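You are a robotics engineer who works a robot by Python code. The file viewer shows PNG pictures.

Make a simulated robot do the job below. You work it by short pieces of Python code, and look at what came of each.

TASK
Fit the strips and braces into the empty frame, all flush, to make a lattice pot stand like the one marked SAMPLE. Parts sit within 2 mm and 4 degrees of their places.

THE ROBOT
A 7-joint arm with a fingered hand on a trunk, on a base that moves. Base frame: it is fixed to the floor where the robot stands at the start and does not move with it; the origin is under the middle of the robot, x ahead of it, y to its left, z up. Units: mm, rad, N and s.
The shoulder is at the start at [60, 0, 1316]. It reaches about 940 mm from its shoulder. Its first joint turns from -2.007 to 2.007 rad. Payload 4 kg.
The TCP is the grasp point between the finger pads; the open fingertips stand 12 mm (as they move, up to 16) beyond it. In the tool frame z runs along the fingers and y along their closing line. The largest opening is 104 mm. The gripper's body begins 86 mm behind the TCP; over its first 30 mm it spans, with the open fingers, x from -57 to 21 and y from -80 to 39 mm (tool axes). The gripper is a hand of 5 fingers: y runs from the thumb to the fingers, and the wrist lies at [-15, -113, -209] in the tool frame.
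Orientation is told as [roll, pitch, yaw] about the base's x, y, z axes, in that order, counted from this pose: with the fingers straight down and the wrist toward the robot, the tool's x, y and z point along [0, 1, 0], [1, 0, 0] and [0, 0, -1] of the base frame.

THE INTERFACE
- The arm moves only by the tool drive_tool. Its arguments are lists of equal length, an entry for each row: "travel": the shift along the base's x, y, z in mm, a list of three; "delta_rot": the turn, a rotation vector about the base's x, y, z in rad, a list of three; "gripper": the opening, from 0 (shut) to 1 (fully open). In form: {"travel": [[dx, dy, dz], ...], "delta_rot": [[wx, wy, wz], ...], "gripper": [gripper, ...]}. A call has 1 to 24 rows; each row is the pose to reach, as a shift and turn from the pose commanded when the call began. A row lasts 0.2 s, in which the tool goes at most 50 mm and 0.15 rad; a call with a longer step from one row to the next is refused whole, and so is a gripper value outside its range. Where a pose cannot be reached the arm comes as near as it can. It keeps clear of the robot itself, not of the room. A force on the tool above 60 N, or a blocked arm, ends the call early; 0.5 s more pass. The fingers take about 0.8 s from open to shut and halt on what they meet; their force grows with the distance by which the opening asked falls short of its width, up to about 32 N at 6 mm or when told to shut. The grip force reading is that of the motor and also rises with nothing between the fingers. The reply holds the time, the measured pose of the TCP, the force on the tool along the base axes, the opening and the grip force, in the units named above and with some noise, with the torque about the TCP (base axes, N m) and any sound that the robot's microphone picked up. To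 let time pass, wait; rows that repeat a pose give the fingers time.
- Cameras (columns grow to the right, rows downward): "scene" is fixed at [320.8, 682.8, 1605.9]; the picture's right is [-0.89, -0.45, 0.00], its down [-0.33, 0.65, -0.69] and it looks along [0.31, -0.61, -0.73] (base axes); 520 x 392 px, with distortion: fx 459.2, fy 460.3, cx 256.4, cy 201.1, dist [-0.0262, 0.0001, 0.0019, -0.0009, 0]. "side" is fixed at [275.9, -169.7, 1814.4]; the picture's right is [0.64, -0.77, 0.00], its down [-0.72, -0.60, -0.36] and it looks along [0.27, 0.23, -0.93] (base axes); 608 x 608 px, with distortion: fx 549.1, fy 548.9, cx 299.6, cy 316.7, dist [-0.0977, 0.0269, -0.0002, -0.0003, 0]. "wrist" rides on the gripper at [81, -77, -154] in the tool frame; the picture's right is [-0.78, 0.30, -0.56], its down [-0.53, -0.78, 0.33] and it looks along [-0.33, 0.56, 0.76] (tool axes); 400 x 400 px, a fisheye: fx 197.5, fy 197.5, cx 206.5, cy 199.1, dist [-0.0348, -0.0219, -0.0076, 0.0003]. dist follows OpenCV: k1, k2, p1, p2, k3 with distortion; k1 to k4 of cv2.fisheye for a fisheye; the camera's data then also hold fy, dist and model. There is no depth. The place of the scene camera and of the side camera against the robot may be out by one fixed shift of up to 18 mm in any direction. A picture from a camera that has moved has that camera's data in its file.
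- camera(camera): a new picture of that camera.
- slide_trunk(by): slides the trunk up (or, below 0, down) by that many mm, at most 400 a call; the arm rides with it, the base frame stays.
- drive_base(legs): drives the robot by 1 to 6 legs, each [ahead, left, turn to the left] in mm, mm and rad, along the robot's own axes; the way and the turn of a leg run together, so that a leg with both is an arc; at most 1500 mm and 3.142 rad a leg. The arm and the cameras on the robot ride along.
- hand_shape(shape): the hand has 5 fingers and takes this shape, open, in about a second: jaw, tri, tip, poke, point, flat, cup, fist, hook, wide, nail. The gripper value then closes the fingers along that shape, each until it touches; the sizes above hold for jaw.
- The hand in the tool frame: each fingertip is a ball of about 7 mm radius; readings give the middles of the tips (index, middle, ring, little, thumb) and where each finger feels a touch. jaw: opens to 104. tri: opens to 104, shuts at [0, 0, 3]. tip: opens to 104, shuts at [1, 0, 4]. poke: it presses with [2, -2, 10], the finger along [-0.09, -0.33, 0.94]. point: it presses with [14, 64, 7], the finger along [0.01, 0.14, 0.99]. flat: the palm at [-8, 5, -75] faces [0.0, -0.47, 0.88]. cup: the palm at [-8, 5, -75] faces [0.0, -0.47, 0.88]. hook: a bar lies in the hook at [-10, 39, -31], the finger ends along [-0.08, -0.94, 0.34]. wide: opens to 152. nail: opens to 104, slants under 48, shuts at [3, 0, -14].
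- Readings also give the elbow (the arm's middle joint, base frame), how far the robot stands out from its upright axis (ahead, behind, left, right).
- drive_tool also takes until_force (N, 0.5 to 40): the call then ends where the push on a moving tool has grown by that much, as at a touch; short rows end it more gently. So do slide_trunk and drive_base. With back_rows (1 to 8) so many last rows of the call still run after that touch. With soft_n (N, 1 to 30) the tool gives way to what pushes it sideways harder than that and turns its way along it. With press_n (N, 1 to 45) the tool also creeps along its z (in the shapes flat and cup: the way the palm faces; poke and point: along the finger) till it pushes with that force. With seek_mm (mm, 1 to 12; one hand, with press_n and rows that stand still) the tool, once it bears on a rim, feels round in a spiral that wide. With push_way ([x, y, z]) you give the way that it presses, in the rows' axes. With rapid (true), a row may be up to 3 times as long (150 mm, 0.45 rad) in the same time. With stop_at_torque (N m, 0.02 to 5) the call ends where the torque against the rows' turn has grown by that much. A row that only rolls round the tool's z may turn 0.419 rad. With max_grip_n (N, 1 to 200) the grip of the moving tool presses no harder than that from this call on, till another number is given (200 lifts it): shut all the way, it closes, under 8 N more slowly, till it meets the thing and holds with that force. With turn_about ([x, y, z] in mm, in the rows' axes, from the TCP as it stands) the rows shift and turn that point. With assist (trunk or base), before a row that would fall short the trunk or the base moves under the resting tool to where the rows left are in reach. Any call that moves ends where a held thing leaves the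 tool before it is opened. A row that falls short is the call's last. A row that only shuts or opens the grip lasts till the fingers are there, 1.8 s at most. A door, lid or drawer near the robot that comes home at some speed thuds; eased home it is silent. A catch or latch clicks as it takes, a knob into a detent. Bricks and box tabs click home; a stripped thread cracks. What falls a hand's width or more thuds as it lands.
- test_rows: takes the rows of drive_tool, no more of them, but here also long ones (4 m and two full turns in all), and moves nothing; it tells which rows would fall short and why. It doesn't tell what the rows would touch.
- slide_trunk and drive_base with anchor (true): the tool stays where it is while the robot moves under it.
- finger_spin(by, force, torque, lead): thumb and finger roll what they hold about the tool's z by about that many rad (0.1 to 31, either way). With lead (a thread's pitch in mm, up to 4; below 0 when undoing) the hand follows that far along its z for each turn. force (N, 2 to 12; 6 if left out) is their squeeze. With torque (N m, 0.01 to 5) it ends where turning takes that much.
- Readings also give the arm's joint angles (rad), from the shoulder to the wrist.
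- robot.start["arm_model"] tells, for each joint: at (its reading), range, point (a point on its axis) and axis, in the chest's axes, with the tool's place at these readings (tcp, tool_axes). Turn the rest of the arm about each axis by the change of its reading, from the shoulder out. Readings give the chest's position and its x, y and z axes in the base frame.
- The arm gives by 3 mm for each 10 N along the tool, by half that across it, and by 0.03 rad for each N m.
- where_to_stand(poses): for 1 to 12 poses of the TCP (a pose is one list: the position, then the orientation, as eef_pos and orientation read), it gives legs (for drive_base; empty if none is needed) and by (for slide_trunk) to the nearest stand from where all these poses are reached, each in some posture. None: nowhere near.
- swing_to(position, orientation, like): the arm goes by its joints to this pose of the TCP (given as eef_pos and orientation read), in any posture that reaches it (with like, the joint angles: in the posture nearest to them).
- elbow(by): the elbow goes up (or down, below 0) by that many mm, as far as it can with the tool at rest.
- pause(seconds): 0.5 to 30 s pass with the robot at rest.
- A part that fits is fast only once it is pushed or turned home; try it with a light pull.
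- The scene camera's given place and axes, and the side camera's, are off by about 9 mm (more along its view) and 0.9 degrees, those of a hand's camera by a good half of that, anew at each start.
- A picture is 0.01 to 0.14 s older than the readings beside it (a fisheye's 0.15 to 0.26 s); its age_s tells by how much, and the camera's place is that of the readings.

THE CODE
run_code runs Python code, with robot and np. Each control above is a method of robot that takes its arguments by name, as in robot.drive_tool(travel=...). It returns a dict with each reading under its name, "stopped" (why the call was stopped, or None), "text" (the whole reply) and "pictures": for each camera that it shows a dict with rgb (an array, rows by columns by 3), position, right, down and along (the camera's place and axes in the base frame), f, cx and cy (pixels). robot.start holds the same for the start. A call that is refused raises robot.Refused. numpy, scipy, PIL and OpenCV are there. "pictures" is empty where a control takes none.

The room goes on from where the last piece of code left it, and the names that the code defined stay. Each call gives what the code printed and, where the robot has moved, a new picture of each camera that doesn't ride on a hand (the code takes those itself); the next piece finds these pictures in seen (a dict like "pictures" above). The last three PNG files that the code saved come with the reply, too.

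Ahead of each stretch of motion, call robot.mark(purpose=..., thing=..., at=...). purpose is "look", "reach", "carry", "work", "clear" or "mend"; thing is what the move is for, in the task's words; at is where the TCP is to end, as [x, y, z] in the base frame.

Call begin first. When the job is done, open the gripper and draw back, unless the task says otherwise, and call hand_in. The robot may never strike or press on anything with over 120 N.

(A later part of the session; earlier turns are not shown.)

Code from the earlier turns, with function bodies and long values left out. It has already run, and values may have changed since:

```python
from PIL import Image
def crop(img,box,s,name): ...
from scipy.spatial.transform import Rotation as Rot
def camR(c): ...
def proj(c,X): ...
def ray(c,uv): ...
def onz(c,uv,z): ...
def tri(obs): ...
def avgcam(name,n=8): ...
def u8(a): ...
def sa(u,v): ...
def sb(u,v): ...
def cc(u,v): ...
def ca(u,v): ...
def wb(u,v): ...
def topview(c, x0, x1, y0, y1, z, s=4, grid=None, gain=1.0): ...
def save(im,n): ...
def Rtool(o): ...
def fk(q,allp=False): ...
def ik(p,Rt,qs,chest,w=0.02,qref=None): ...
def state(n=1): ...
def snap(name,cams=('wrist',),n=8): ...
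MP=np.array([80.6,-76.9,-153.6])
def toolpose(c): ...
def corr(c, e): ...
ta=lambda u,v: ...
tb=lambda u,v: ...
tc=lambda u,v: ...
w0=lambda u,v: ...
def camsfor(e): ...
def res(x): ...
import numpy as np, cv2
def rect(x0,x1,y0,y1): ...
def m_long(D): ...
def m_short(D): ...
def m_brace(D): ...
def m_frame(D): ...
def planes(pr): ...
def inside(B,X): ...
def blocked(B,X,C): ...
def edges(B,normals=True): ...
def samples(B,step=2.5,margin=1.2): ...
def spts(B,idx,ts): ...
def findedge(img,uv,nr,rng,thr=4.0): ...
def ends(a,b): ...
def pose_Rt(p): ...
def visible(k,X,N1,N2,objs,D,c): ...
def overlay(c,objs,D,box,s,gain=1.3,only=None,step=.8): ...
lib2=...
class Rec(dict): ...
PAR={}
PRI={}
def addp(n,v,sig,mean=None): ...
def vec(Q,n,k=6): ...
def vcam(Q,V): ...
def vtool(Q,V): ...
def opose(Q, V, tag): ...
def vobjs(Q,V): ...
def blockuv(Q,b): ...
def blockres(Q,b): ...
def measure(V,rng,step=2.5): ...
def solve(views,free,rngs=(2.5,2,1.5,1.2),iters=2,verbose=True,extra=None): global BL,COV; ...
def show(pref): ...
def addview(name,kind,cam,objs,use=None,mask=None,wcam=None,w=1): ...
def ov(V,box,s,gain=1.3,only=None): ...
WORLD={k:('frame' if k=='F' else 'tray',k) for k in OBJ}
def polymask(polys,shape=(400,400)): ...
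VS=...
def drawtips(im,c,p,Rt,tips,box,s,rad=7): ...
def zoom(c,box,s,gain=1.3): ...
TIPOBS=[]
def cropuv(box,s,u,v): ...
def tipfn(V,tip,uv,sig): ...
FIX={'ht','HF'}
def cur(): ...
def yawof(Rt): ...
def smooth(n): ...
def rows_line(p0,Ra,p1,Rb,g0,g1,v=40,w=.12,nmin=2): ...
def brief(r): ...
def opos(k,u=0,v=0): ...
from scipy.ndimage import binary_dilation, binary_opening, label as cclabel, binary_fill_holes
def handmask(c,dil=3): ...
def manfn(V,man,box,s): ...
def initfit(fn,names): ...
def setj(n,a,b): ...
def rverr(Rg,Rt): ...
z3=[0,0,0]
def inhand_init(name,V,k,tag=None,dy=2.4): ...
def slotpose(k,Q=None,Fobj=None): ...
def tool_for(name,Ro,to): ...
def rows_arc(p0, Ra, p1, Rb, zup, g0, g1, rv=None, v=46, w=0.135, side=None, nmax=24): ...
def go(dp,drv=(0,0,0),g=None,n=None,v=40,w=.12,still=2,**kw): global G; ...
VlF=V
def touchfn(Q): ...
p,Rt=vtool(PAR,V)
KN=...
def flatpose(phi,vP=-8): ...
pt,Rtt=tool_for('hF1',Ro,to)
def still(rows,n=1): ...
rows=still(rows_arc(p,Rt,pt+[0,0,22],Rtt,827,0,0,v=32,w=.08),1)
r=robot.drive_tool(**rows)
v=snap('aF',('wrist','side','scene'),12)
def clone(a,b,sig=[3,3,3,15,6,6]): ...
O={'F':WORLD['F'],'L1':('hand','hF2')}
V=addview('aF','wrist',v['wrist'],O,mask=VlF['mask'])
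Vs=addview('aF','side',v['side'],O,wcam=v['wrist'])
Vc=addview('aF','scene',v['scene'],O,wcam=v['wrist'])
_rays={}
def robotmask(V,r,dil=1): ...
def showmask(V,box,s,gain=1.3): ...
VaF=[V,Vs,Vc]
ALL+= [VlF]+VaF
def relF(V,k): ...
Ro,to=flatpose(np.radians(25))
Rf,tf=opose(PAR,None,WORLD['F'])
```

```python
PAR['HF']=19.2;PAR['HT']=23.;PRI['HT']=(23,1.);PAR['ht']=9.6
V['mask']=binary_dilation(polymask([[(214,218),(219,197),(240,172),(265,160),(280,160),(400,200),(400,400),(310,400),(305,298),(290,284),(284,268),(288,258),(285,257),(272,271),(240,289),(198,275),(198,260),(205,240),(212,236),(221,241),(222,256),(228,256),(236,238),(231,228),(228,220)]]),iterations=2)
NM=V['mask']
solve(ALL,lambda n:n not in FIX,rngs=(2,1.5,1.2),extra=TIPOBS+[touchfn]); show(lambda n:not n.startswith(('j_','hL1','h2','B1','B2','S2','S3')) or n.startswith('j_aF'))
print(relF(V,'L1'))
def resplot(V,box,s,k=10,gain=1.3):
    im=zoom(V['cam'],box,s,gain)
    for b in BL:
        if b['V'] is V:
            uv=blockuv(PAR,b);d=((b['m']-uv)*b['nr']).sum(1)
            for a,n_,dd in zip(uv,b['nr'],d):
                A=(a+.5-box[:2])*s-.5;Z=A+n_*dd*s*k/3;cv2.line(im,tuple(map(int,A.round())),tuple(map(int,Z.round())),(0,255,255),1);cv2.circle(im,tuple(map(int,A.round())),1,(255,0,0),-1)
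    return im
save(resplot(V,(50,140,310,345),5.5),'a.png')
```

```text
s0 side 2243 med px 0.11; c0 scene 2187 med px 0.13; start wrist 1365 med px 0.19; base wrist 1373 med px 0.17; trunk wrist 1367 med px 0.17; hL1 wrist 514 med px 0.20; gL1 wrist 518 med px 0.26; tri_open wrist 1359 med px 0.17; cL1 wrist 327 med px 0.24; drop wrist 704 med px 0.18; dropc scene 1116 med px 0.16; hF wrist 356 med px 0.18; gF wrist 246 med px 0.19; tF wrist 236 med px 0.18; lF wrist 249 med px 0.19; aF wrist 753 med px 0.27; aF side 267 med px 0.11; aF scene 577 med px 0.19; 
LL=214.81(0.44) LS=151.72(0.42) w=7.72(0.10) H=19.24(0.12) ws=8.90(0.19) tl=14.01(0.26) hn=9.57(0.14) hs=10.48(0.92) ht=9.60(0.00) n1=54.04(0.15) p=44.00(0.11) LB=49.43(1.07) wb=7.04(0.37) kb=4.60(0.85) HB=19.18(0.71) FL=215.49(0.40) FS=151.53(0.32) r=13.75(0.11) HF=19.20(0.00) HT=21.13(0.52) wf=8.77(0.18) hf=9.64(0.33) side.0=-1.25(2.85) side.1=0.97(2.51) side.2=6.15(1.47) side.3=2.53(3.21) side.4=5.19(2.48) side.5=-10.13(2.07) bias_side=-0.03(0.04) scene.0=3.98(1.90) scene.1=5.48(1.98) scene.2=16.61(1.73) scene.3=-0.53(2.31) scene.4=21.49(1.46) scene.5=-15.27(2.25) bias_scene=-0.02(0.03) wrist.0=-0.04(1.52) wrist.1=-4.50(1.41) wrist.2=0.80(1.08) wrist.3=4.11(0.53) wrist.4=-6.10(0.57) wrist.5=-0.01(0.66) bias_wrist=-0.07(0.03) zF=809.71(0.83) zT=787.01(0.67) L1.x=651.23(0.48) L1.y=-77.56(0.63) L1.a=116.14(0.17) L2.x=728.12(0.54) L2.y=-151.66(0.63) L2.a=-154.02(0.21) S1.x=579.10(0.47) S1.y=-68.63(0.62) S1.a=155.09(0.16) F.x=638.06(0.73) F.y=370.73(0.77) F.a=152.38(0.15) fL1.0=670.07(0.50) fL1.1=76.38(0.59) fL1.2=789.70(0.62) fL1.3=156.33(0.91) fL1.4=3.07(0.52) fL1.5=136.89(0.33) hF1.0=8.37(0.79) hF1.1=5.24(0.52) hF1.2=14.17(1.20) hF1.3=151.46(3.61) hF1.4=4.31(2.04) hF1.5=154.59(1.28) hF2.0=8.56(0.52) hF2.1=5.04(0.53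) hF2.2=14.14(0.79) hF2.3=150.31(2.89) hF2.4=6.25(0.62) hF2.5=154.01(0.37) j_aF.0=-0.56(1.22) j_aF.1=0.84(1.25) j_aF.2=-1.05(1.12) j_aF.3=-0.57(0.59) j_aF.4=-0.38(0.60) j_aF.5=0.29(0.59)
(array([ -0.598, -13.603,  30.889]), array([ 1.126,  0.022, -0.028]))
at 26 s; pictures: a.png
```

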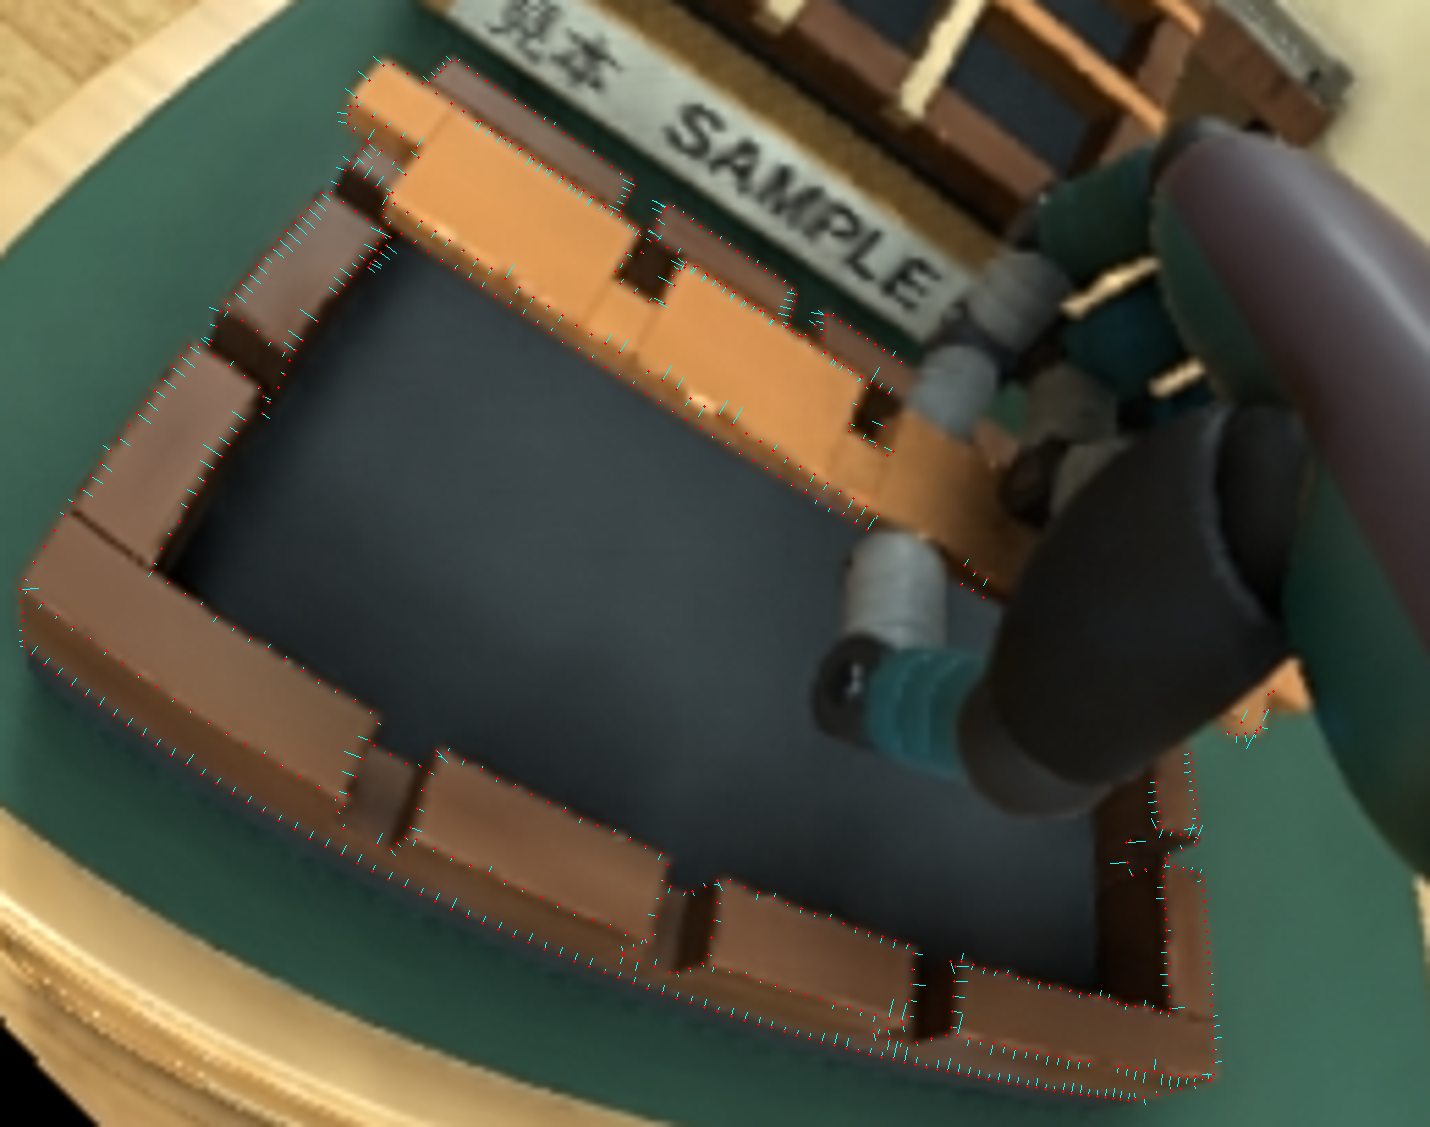

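```python
lib2=lib2.replace("        sil=(d1<0)","        if k=='F': ok&=(K!=1)\n        sil=(d1<0)")
lib2=lib2.replace("PAR={};PRI={}\n","")
lib2=lib2.replace("        j=vec(Q,'j_'+V['name']); c['position']=","        c['f']=c['f']+Q['in.f'];c['fy']=c['fy']+Q['in.f']+Q['in.a'];c['cx']=c['cx']+Q['in.cx'];c['cy']=c['cy']+Q['in.cy'];c['dist']=c['dist']+np.array([Q['in.k']/100,0,0,0])\n        j=vec(Q,'j_'+V['name']); c['position']=")
exec(lib2)
for n,sg in (('in.f',2),('in.a',.5),('in.cx',2),('in.cy',2),('in.k',1.5)): addp(n,0,sg)
PAR['HT']=23.;FIX={'ht','HF','HT'}
solve(ALL,lambda n:n not in FIX,rngs=(1.5,1.2,1.2),extra=TIPOBS+[touchfn]); show(lambda n:not n.startswith(('j_','hL1','h2','B1','B2','S2','S3')) or n.startswith('j_aF'))
print(relF(V,'L1'))
for V_ in ALL:
    if V_['kind']=='wrist': print(V_['name'],vec(PAR,'j_'+V_['name']).round(1))
save(resplot(V,(50,140,310,345),5.5),'a.png');save(resplot(VS[-1],(70,120,290,320),5.5),'b.png')
```

```text
s0 side 2101 med px 0.11; c0 scene 2042 med px 0.13; start wrist 1369 med px 0.19; base wrist 1378 med px 0.17; trunk wrist 1371 med px 0.17; hL1 wrist 515 med px 0.20; gL1 wrist 521 med px 0.25; tri_open wrist 1362 med px 0.16; cL1 wrist 327 med px 0.24; drop wrist 673 med px 0.17; dropc scene 963 med px 0.15; hF wrist 359 med px 0.19; gF wrist 247 med px 0.19; tF wrist 237 med px 0.18; lF wrist 249 med px 0.17; aF wrist 668 med px 0.24; aF side 269 med px 0.11; aF scene 495 med px 0.16; 
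LL=215.03(0.46) LS=151.89(0.43) w=7.68(0.10) H=19.25(0.12) ws=8.87(0.19) tl=14.03(0.26) hn=9.59(0.14) hs=10.53(0.93) ht=9.60(0.00) n1=54.13(0.16) p=44.00(0.11) LB=49.44(1.07) wb=7.06(0.37) kb=4.60(0.85) HB=19.26(0.72) FL=215.46(0.40) FS=151.44(0.33) r=13.72(0.11) HF=19.20(0.00) HT=23.00(0.00) wf=8.80(0.18) hf=9.59(0.34) side.0=-0.07(2.93) side.1=0.29(2.55) side.2=5.36(1.55) side.3=2.79(3.27) side.4=6.60(2.55) side.5=-8.94(2.14) bias_side=-0.03(0.04) scene.0=3.65(1.94) scene.1=4.38(2.10) scene.2=16.45(1.75) scene.3=0.41(2.41) scene.4=22.39(1.54) scene.5=-15.34(2.29) bias_scene=-0.01(0.03) wrist.0=1.71(2.83) wrist.1=-2.21(3.22) wrist.2=-0.11(1.46) wrist.3=3.95(0.56) wrist.4=-5.76(0.66) wrist.5=0.69(0.75) bias_wrist=-0.06(0.03) zF=809.83(0.83) zT=787.24(0.68) L1.x=651.07(0.49) L1.y=-77.51(0.64) L1.a=116.09(0.18) L2.x=728.00(0.55) L2.y=-151.65(0.64) L2.a=-154.05(0.21) S1.x=579.03(0.48) S1.y=-68.56(0.64) S1.a=154.92(0.18) F.x=638.28(0.74) F.y=370.88(0.78) F.a=152.31(0.15) fL1.0=669.96(0.50) fL1.1=76.41(0.59) fL1.2=789.84(0.62) fL1.3=156.38(0.91) fL1.4=3.25(0.53) fL1.5=136.78(0.34) hF1.0=8.32(0.79) hF1.1=5.16(0.52) hF1.2=14.16(1.20) hF1.3=151.79(3.60) hF1.4=4.42(2.03) hF1.5=154.50(1.28) hF2.0=8.56(0.52) hF2.1=4.98(0.53) hF2.2=14.08(0.79) hF2.3=150.54(2.87) hF2.4=6.37(0.62) hF2.5=153.94(0.37) j_aF.0=-0.16(1.26) j_aF.1=0.18(1.27) j_aF.2=-0.88(1.16) j_aF.3=-0.39(0.60) j_aF.4=-0.30(0.61) j_aF.5=0.25(0.59) in.f=-1.19(0.54) in.a=0.51(0.32) in.cx=-0.64(0.67) in.cy=0.35(0.53) in.k=0.22(0.24)
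(array([ -0.657, -13.666,  30.727]), array([ 1.127,  0.022, -0.028]))
start [-0.  -0.6  0.1  0.9  0.1  0.2]
base [-0.1  0.1 -0.1 -2.1 -0.7  0.3]
trunk [ 0.3 -0.4 -0.5 -0.6  0.4  1.4]
hL1 [-0.2 -0.2  0.5  0.6  0.1 -0.6]
gL1 [ 0.2 -0.4  1.   0.1  0.9  0.7]
tri_open [-0.3  0.3 -0.2 -0.2 -0.3 -0.1]
cL1 [ 0.2  0.   0.1  0.   0.2 -0.3]
drop [-9.9 -6.7 21.8  0.5 31.2 -3.6]
hF [ 0.1  0.1  0.  -0.1  0.2 -0.1]
gF [-0.   0.1  0.1 -0.1 -0.1 -0.2]
tF [-0.  -0.3  0.4  0.5  0.2  0.5]
lF [-0.  -0.2  0.3  0.4 -0.  -0. ]
aF [-0.2  0.2 -0.9 -0.4 -0.3  0.3]
at 26 s; pictures: a.png, b.png
```

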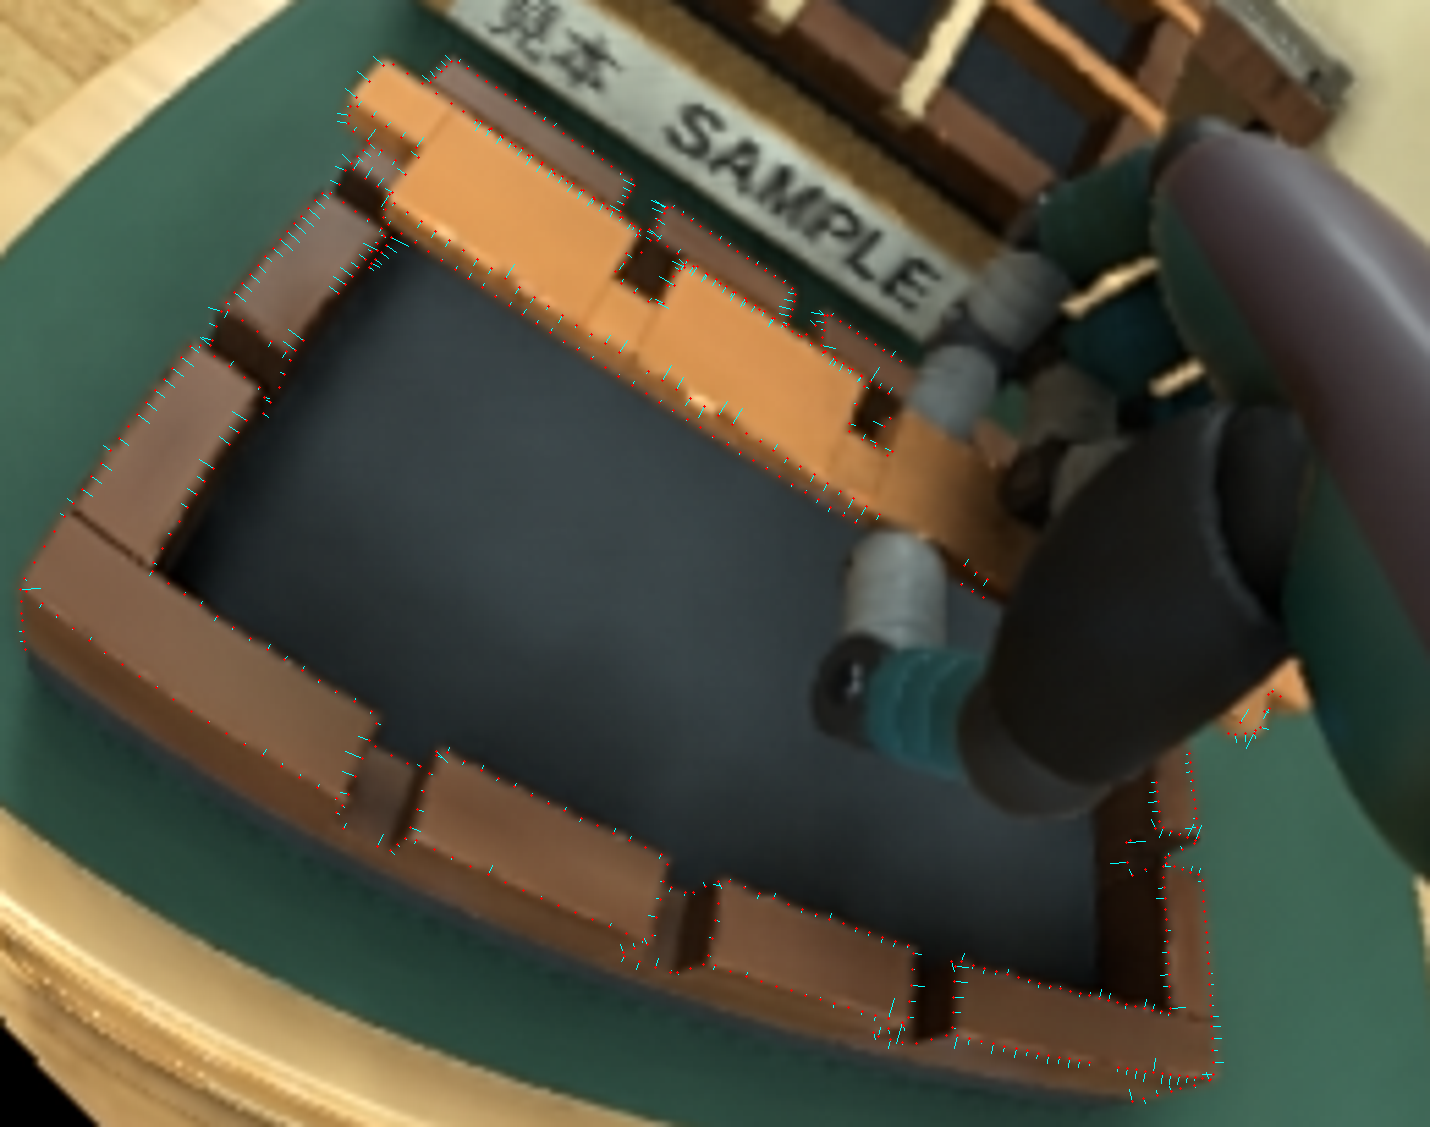

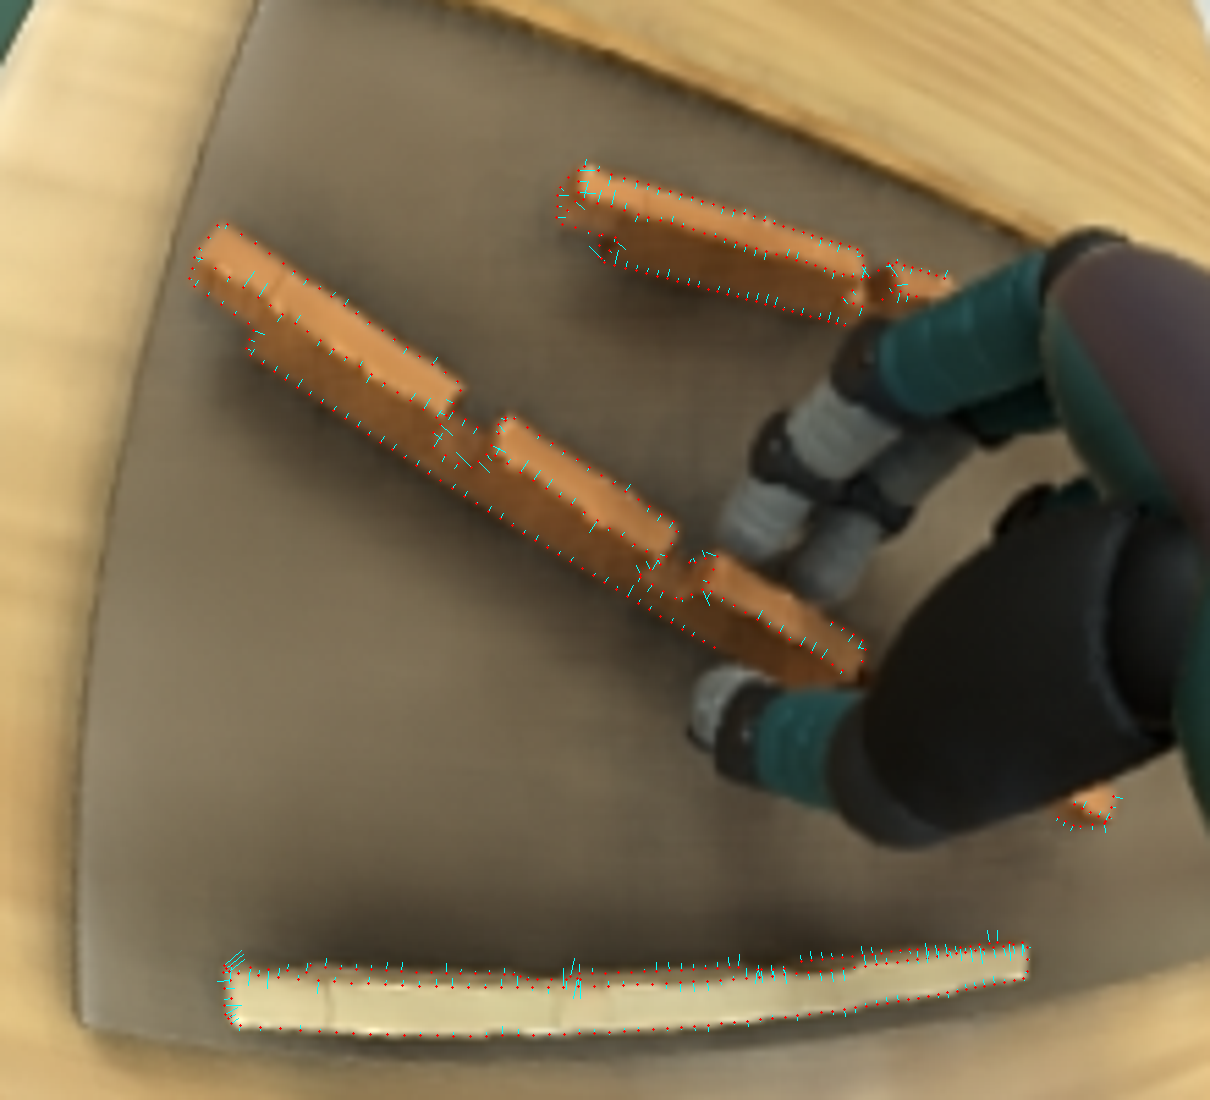

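```python
Ro,to=flatpose(np.radians(26)); pt,Rtt=tool_for('hF2',Ro,to); p,Rt=vtool(PAR,V)
print(pt-p,rverr(Rtt,Rt))
r=go(pt+[0,0,5.5]-p,rverr(Rtt,Rt),n=4,still=2); brief(r)
def look(name,hname,hprev,k,O0,r,mask,sig=[1,1,1,5,3,3],cams=('wrist','side','scene'),js=(1.5,.8),use=None,rngs=(2,1.5,1.2),more=()):
    v=snap(name,cams,10); v['r']=r
    O=dict(O0)
    if hname: clone(hprev,hname,sig); O[k]=('hand',hname)
    V=addview(name,'wrist',v['wrist'],O,mask=mask,use=use); setj(name,*js); out=[V]
    for cn in cams[1:]:
        W=addview(name,cn,v[cn],O,wcam=v['wrist'],use=use); W['mask']=robotmask(W,r); out.append(W)
    pre=tuple(x+'.' for x in ('j_'+name,hname or '#')+tuple(more))
    solve(out,lambda n:n.startswith(pre),rngs=rngs); show(lambda n:n.startswith(pre))
    return out
VV=look('bF','hF3','hF2','L1',{'F':WORLD['F']},r,NM);V=VV[0]
print(relF(V,'L1'),Rf.T@(to-tf))
save(ov(V,(50,140,310,345),5,1.3),'a.png');save(ov(VV[1],(150,145,300,280),7),'b.png');save(ov(VV[2],(110,235,270,392),7),'c.png')
```

```text
[  1.536   0.876 -23.236] [ 0.021 -0.012  0.028]
{'stopped': None, 'time_s': 27.6, 'eef_pos': [652.5, 365.2, 805.1], 'orientation': [0.043, -0.39, -0.01], 'wrist_force': [-0.2, -0.2, 0.7], 'mean force': [-0.5, 0.46, -0.27], 'ft_torque': [0.0, 0.02, 0.02], 'gripper_width': 15.1, 'grip_force': 3.5, 'shape': 'nail', 'fingertips': [[3.2, 13.2, -13.4], [-9.2, -3.8, -54.1], [-24.7, -5.5, -62.1], [-37.9, -7.1, -66.9], [2.1, -17.1, -15.5]], 'touch': [[3.3, 9.0, -12.6], None, None, None, [2.1, -11.0, -15.4]], 'joint angles': [-0.056, 2.009, 1.108, 1.644, 0.093, -1.614, -1.045], "joints allow a turn about the tool's z of": [0.0, -4.887]}
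bF wrist 669 med px 0.22; bF side 414 med px 0.11; bF scene 548 med px 0.14; 
hF3.0=8.39(0.20) hF3.1=5.13(0.22) hF3.2=14.48(0.42) hF3.3=151.15(2.31) hF3.4=5.95(0.53) hF3.5=154.19(0.29) j_bF.0=-0.29(1.05) j_bF.1=0.66(1.02) j_bF.2=-1.29(0.87) j_bF.3=0.87(0.13) j_bF.4=-0.56(0.20) j_bF.5=0.61(0.21)
(array([ -1.067, -15.104,  12.832]), array([1.123, 0.002, 0.003])) [  0.167 -14.936   7.761]
at 28 s; pictures: scene, side, a.png, b.png, c.png
```

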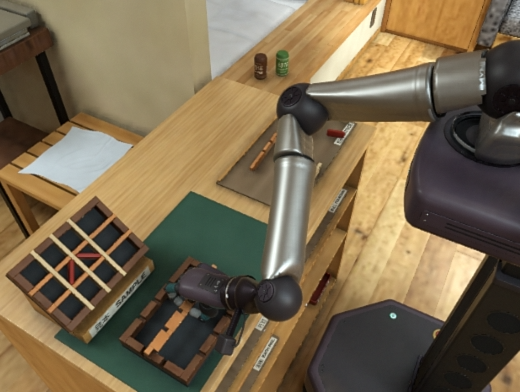

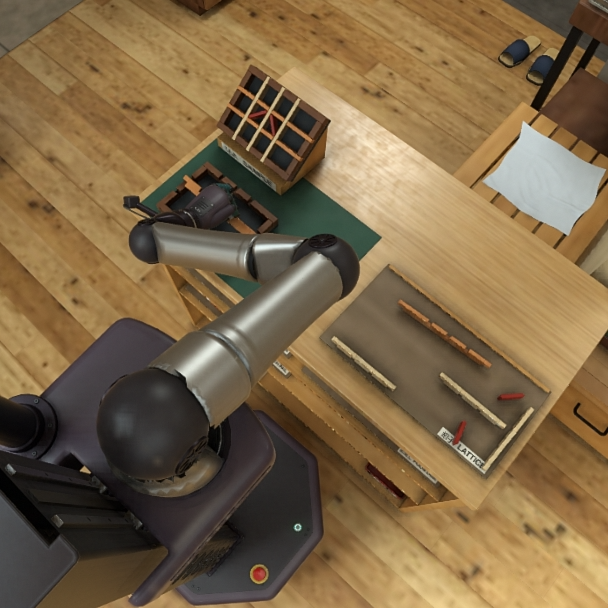

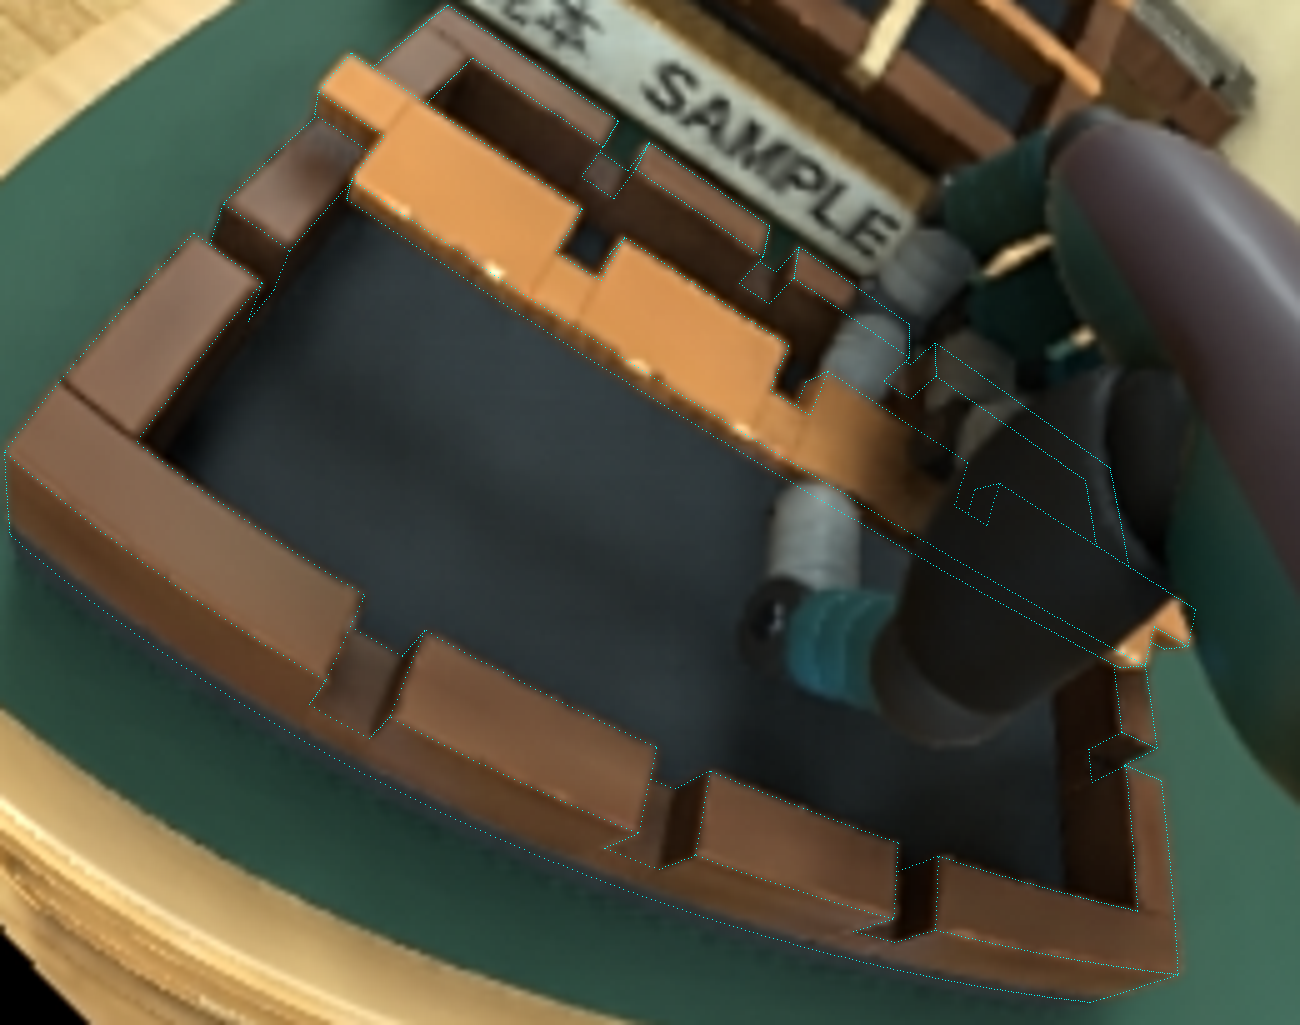

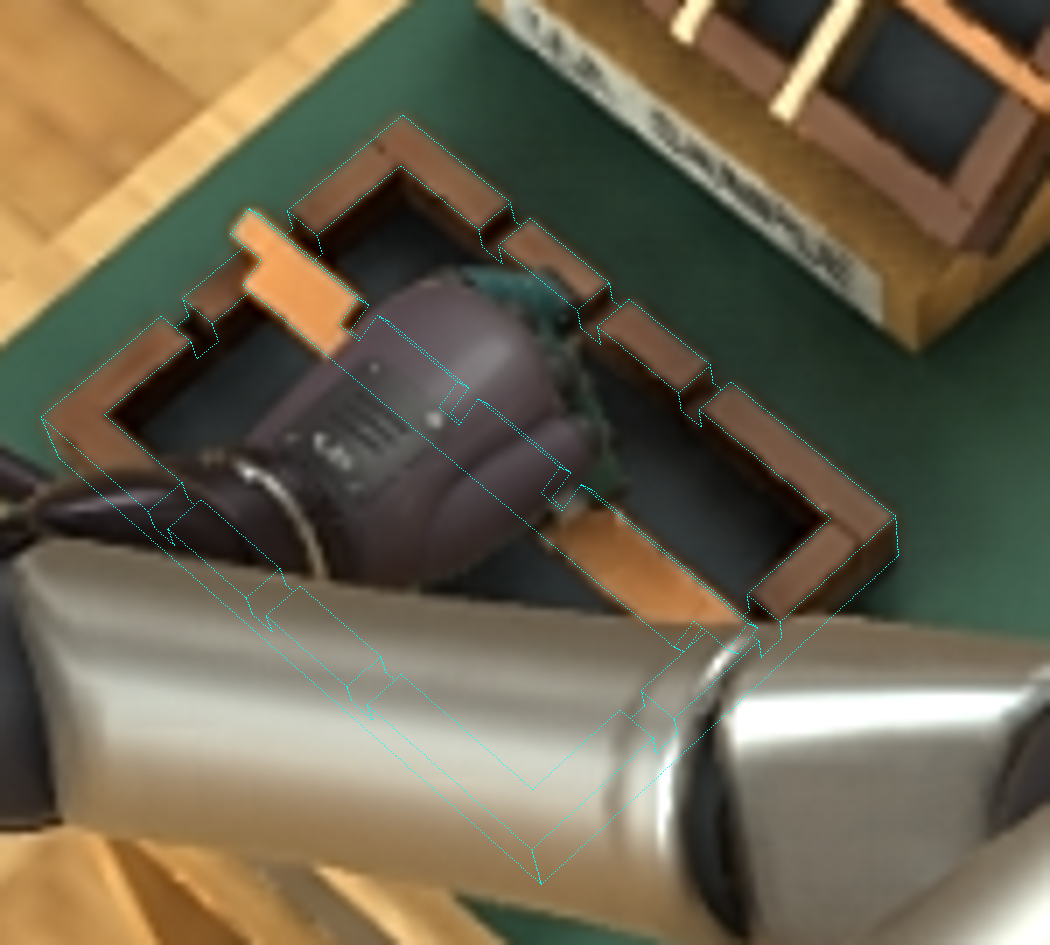

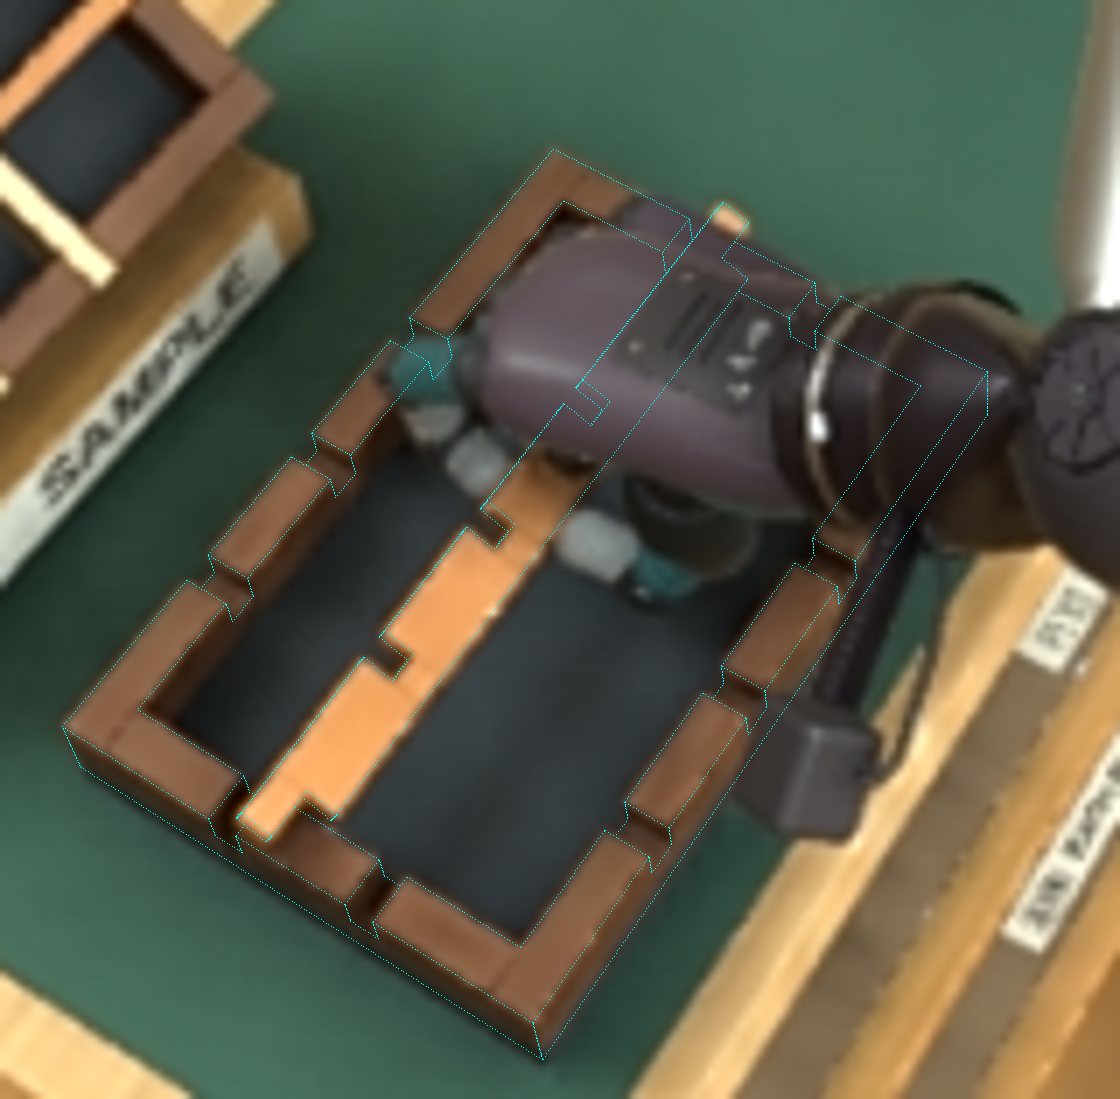

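```python
Rf,tf=opose(PAR,None,WORLD['F']); pb=cur()[0]
r=go(Rf@np.array([1.1,0,-.5]),n=2,still=2); print(r['eef_pos'],r['mean force'],r['touch']); print(Rf.T@(cur()[0]-pb))
VV=look('cF','hF4','hF3','L1',{'F':WORLD['F']},r,NM);V=VV[0]
print(relF(V,'L1'))
```

```text
[652.5, 367.4, 803.3] [-0.04, -0.16, -0.12] [[2.6, 9.1, -12.9], None, None, None, [2.4, -11.4, -14.5]]
[ 0.656 -1.027 -1.078]
cF wrist 669 med px 0.23; cF side 410 med px 0.12; cF scene 540 med px 0.15; 
hF4.0=8.61(0.20) hF4.1=5.07(0.23) hF4.2=14.23(0.42) hF4.3=150.50(2.31) hF4.4=6.40(0.52) hF4.5=153.98(0.29) j_cF.0=-0.76(1.04) j_cF.1=1.09(1.02) j_cF.2=-0.31(0.87) j_cF.3=-0.10(0.13) j_cF.4=-0.46(0.20) j_cF.5=0.33(0.21)
(array([ -0.298, -15.457,  11.301]), array([ 1.116,  0.006, -0.001]))
at 29 s; pictures: scene, side
```

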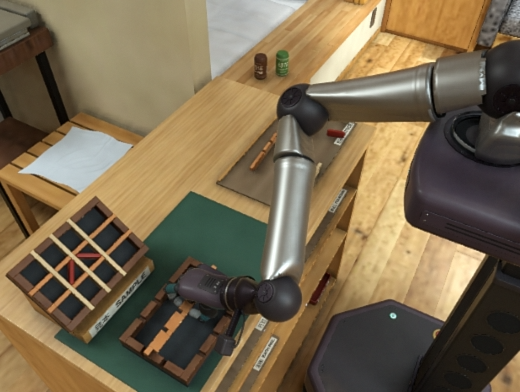

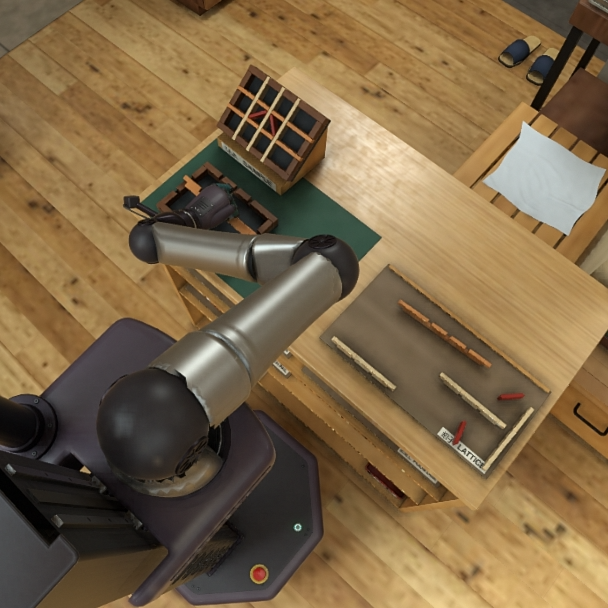

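```python
r=go(Rf@np.array([.2,0,-3.4]),n=2,still=2); print(r['eef_pos'],r['mean force'],r['touch'])
VV=look('dF','hF5','hF4','L1',{'F':WORLD['F']},r,NM);V=VV[0]
print(relF(V,'L1'))
save(ov(V,(50,140,310,345),5,1.3),'a.png');save(zoom(VV[2]['cam'],(120,300,200,380),12),'c.png')
```

```text
[651.7, 366.5, 802.2] [-0.13, -0.37, -0.02] [[3.0, 9.2, -13.1], None, None, None, [2.1, -10.8, -14.9]]
dF wrist 658 med px 0.20; dF side 384 med px 0.12; dF scene 542 med px 0.13; 
hF5.0=8.70(0.24) hF5.1=5.02(0.24) hF5.2=14.20(0.44) hF5.3=150.24(2.35) hF5.4=6.34(0.57) hF5.5=154.14(0.34) j_dF.0=1.04(1.02) j_dF.1=0.09(0.99) j_dF.2=-0.56(0.86) j_dF.3=-0.27(0.13) j_dF.4=-0.05(0.19) j_dF.5=0.06(0.20)
(array([ -0.068, -15.581,   8.271]), array([1.113, 0.006, 0.002]))
at 30 s; pictures: scene, side, a.png, c.png
```

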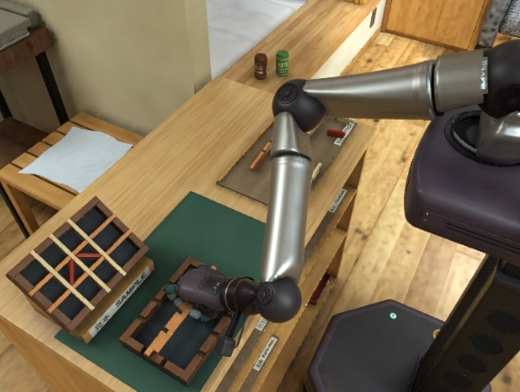

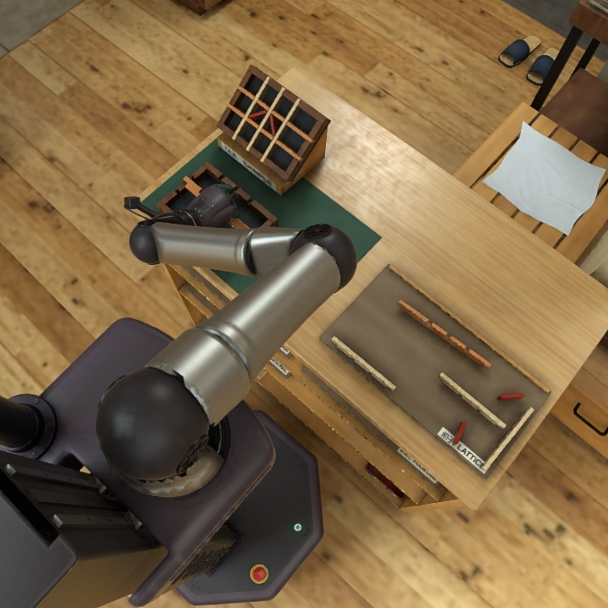

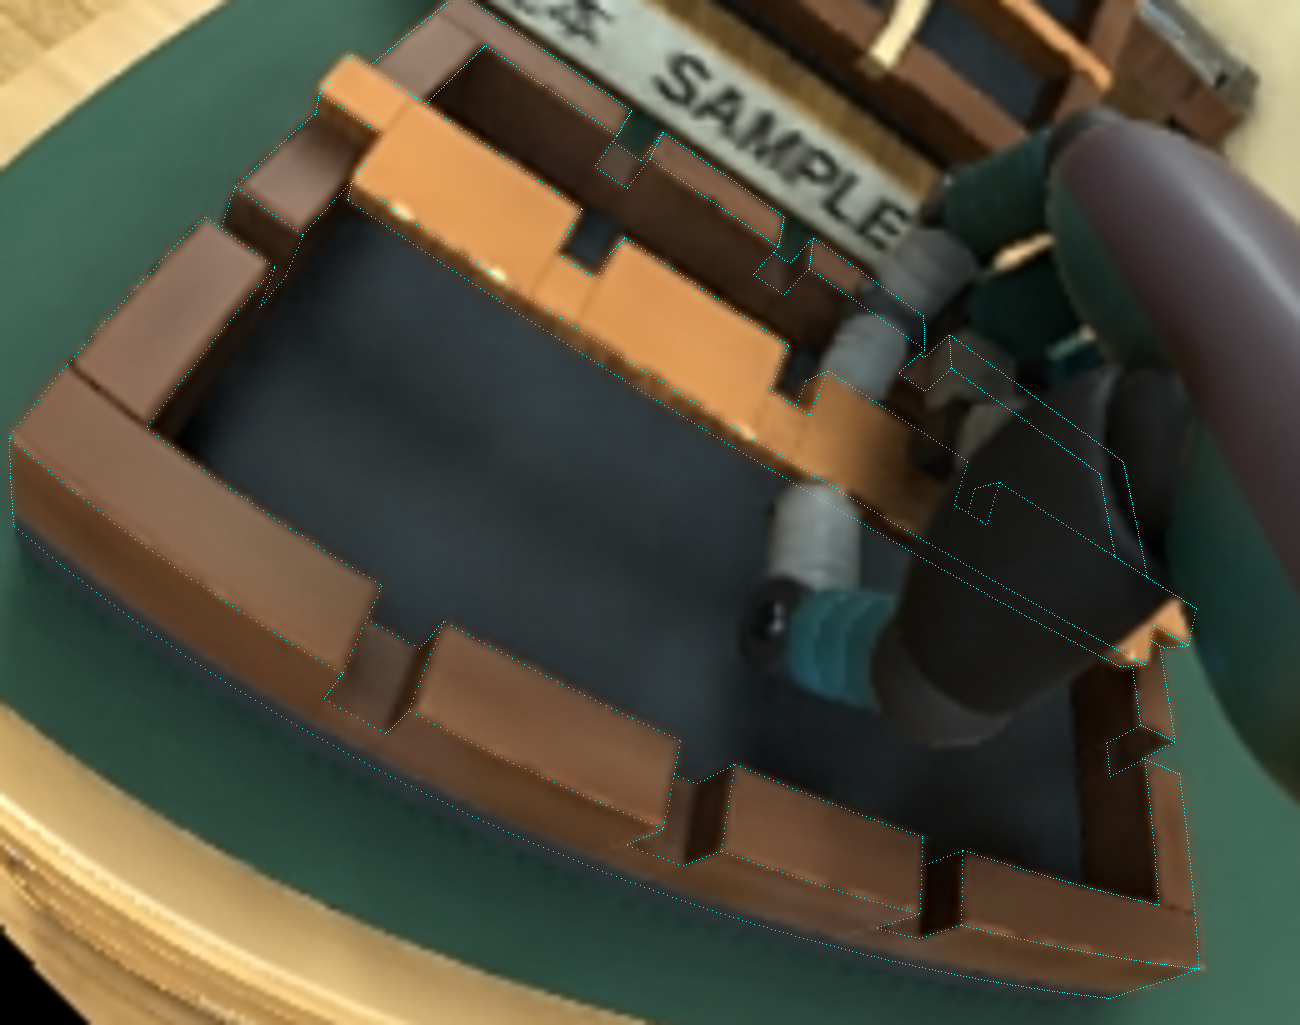

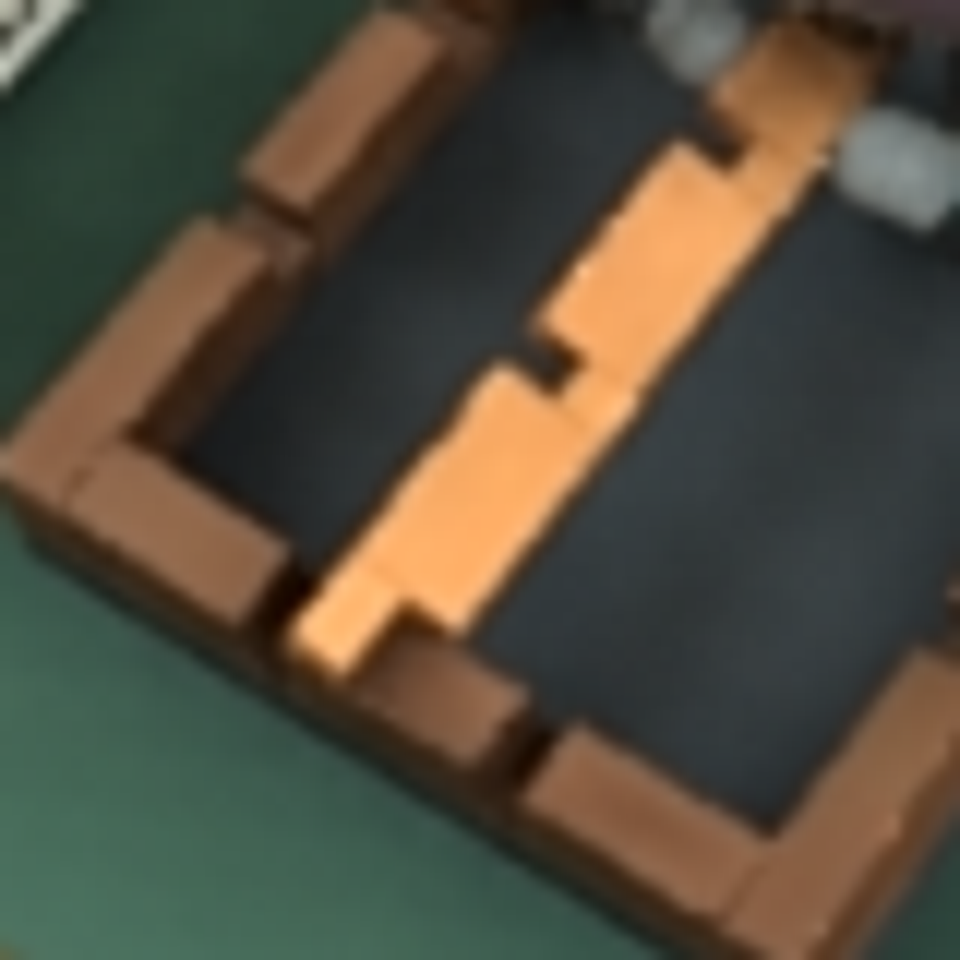

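```python
G=30/104
r=robot.drive_tool(travel=[z3]*4,delta_rot=[z3]*4,gripper=[.2,G,G,G]); brief(r)
v=snap('eF',('wrist','side','scene'),10); v['r']=r
save(zoom(v['wrist'],(50,140,310,345),5,1.3),'a.png');save(zoom(v['scene'],(120,255,250,385),8),'c.png')
```

```text
{'stopped': None, 'time_s': 31.7, 'eef_pos': [651.7, 366.9, 802.3], 'orientation': [0.045, -0.388, -0.011], 'wrist_force': [-0.3, 0.9, 0.1], 'mean force': [-0.03, -0.06, -0.03], 'ft_torque': [-0.05, 0.01, -0.02], 'gripper_width': 29.0, 'grip_force': 0.1, 'shape': 'nail', 'fingertips': [[1.9, 22.0, -13.3], [-9.1, -3.1, -46.2], [-24.7, -6.4, -55.1], [-36.1, -8.2, -61.9], [2.2, -22.9, -14.6]], 'joint angles': [-0.087, 1.97, 1.068, 1.63, 0.138, -1.602, -0.99], "joints allow a turn about the tool's z of": [0.0, -4.887]}
at 32 s; pictures: scene, side, a.png, c.png
```

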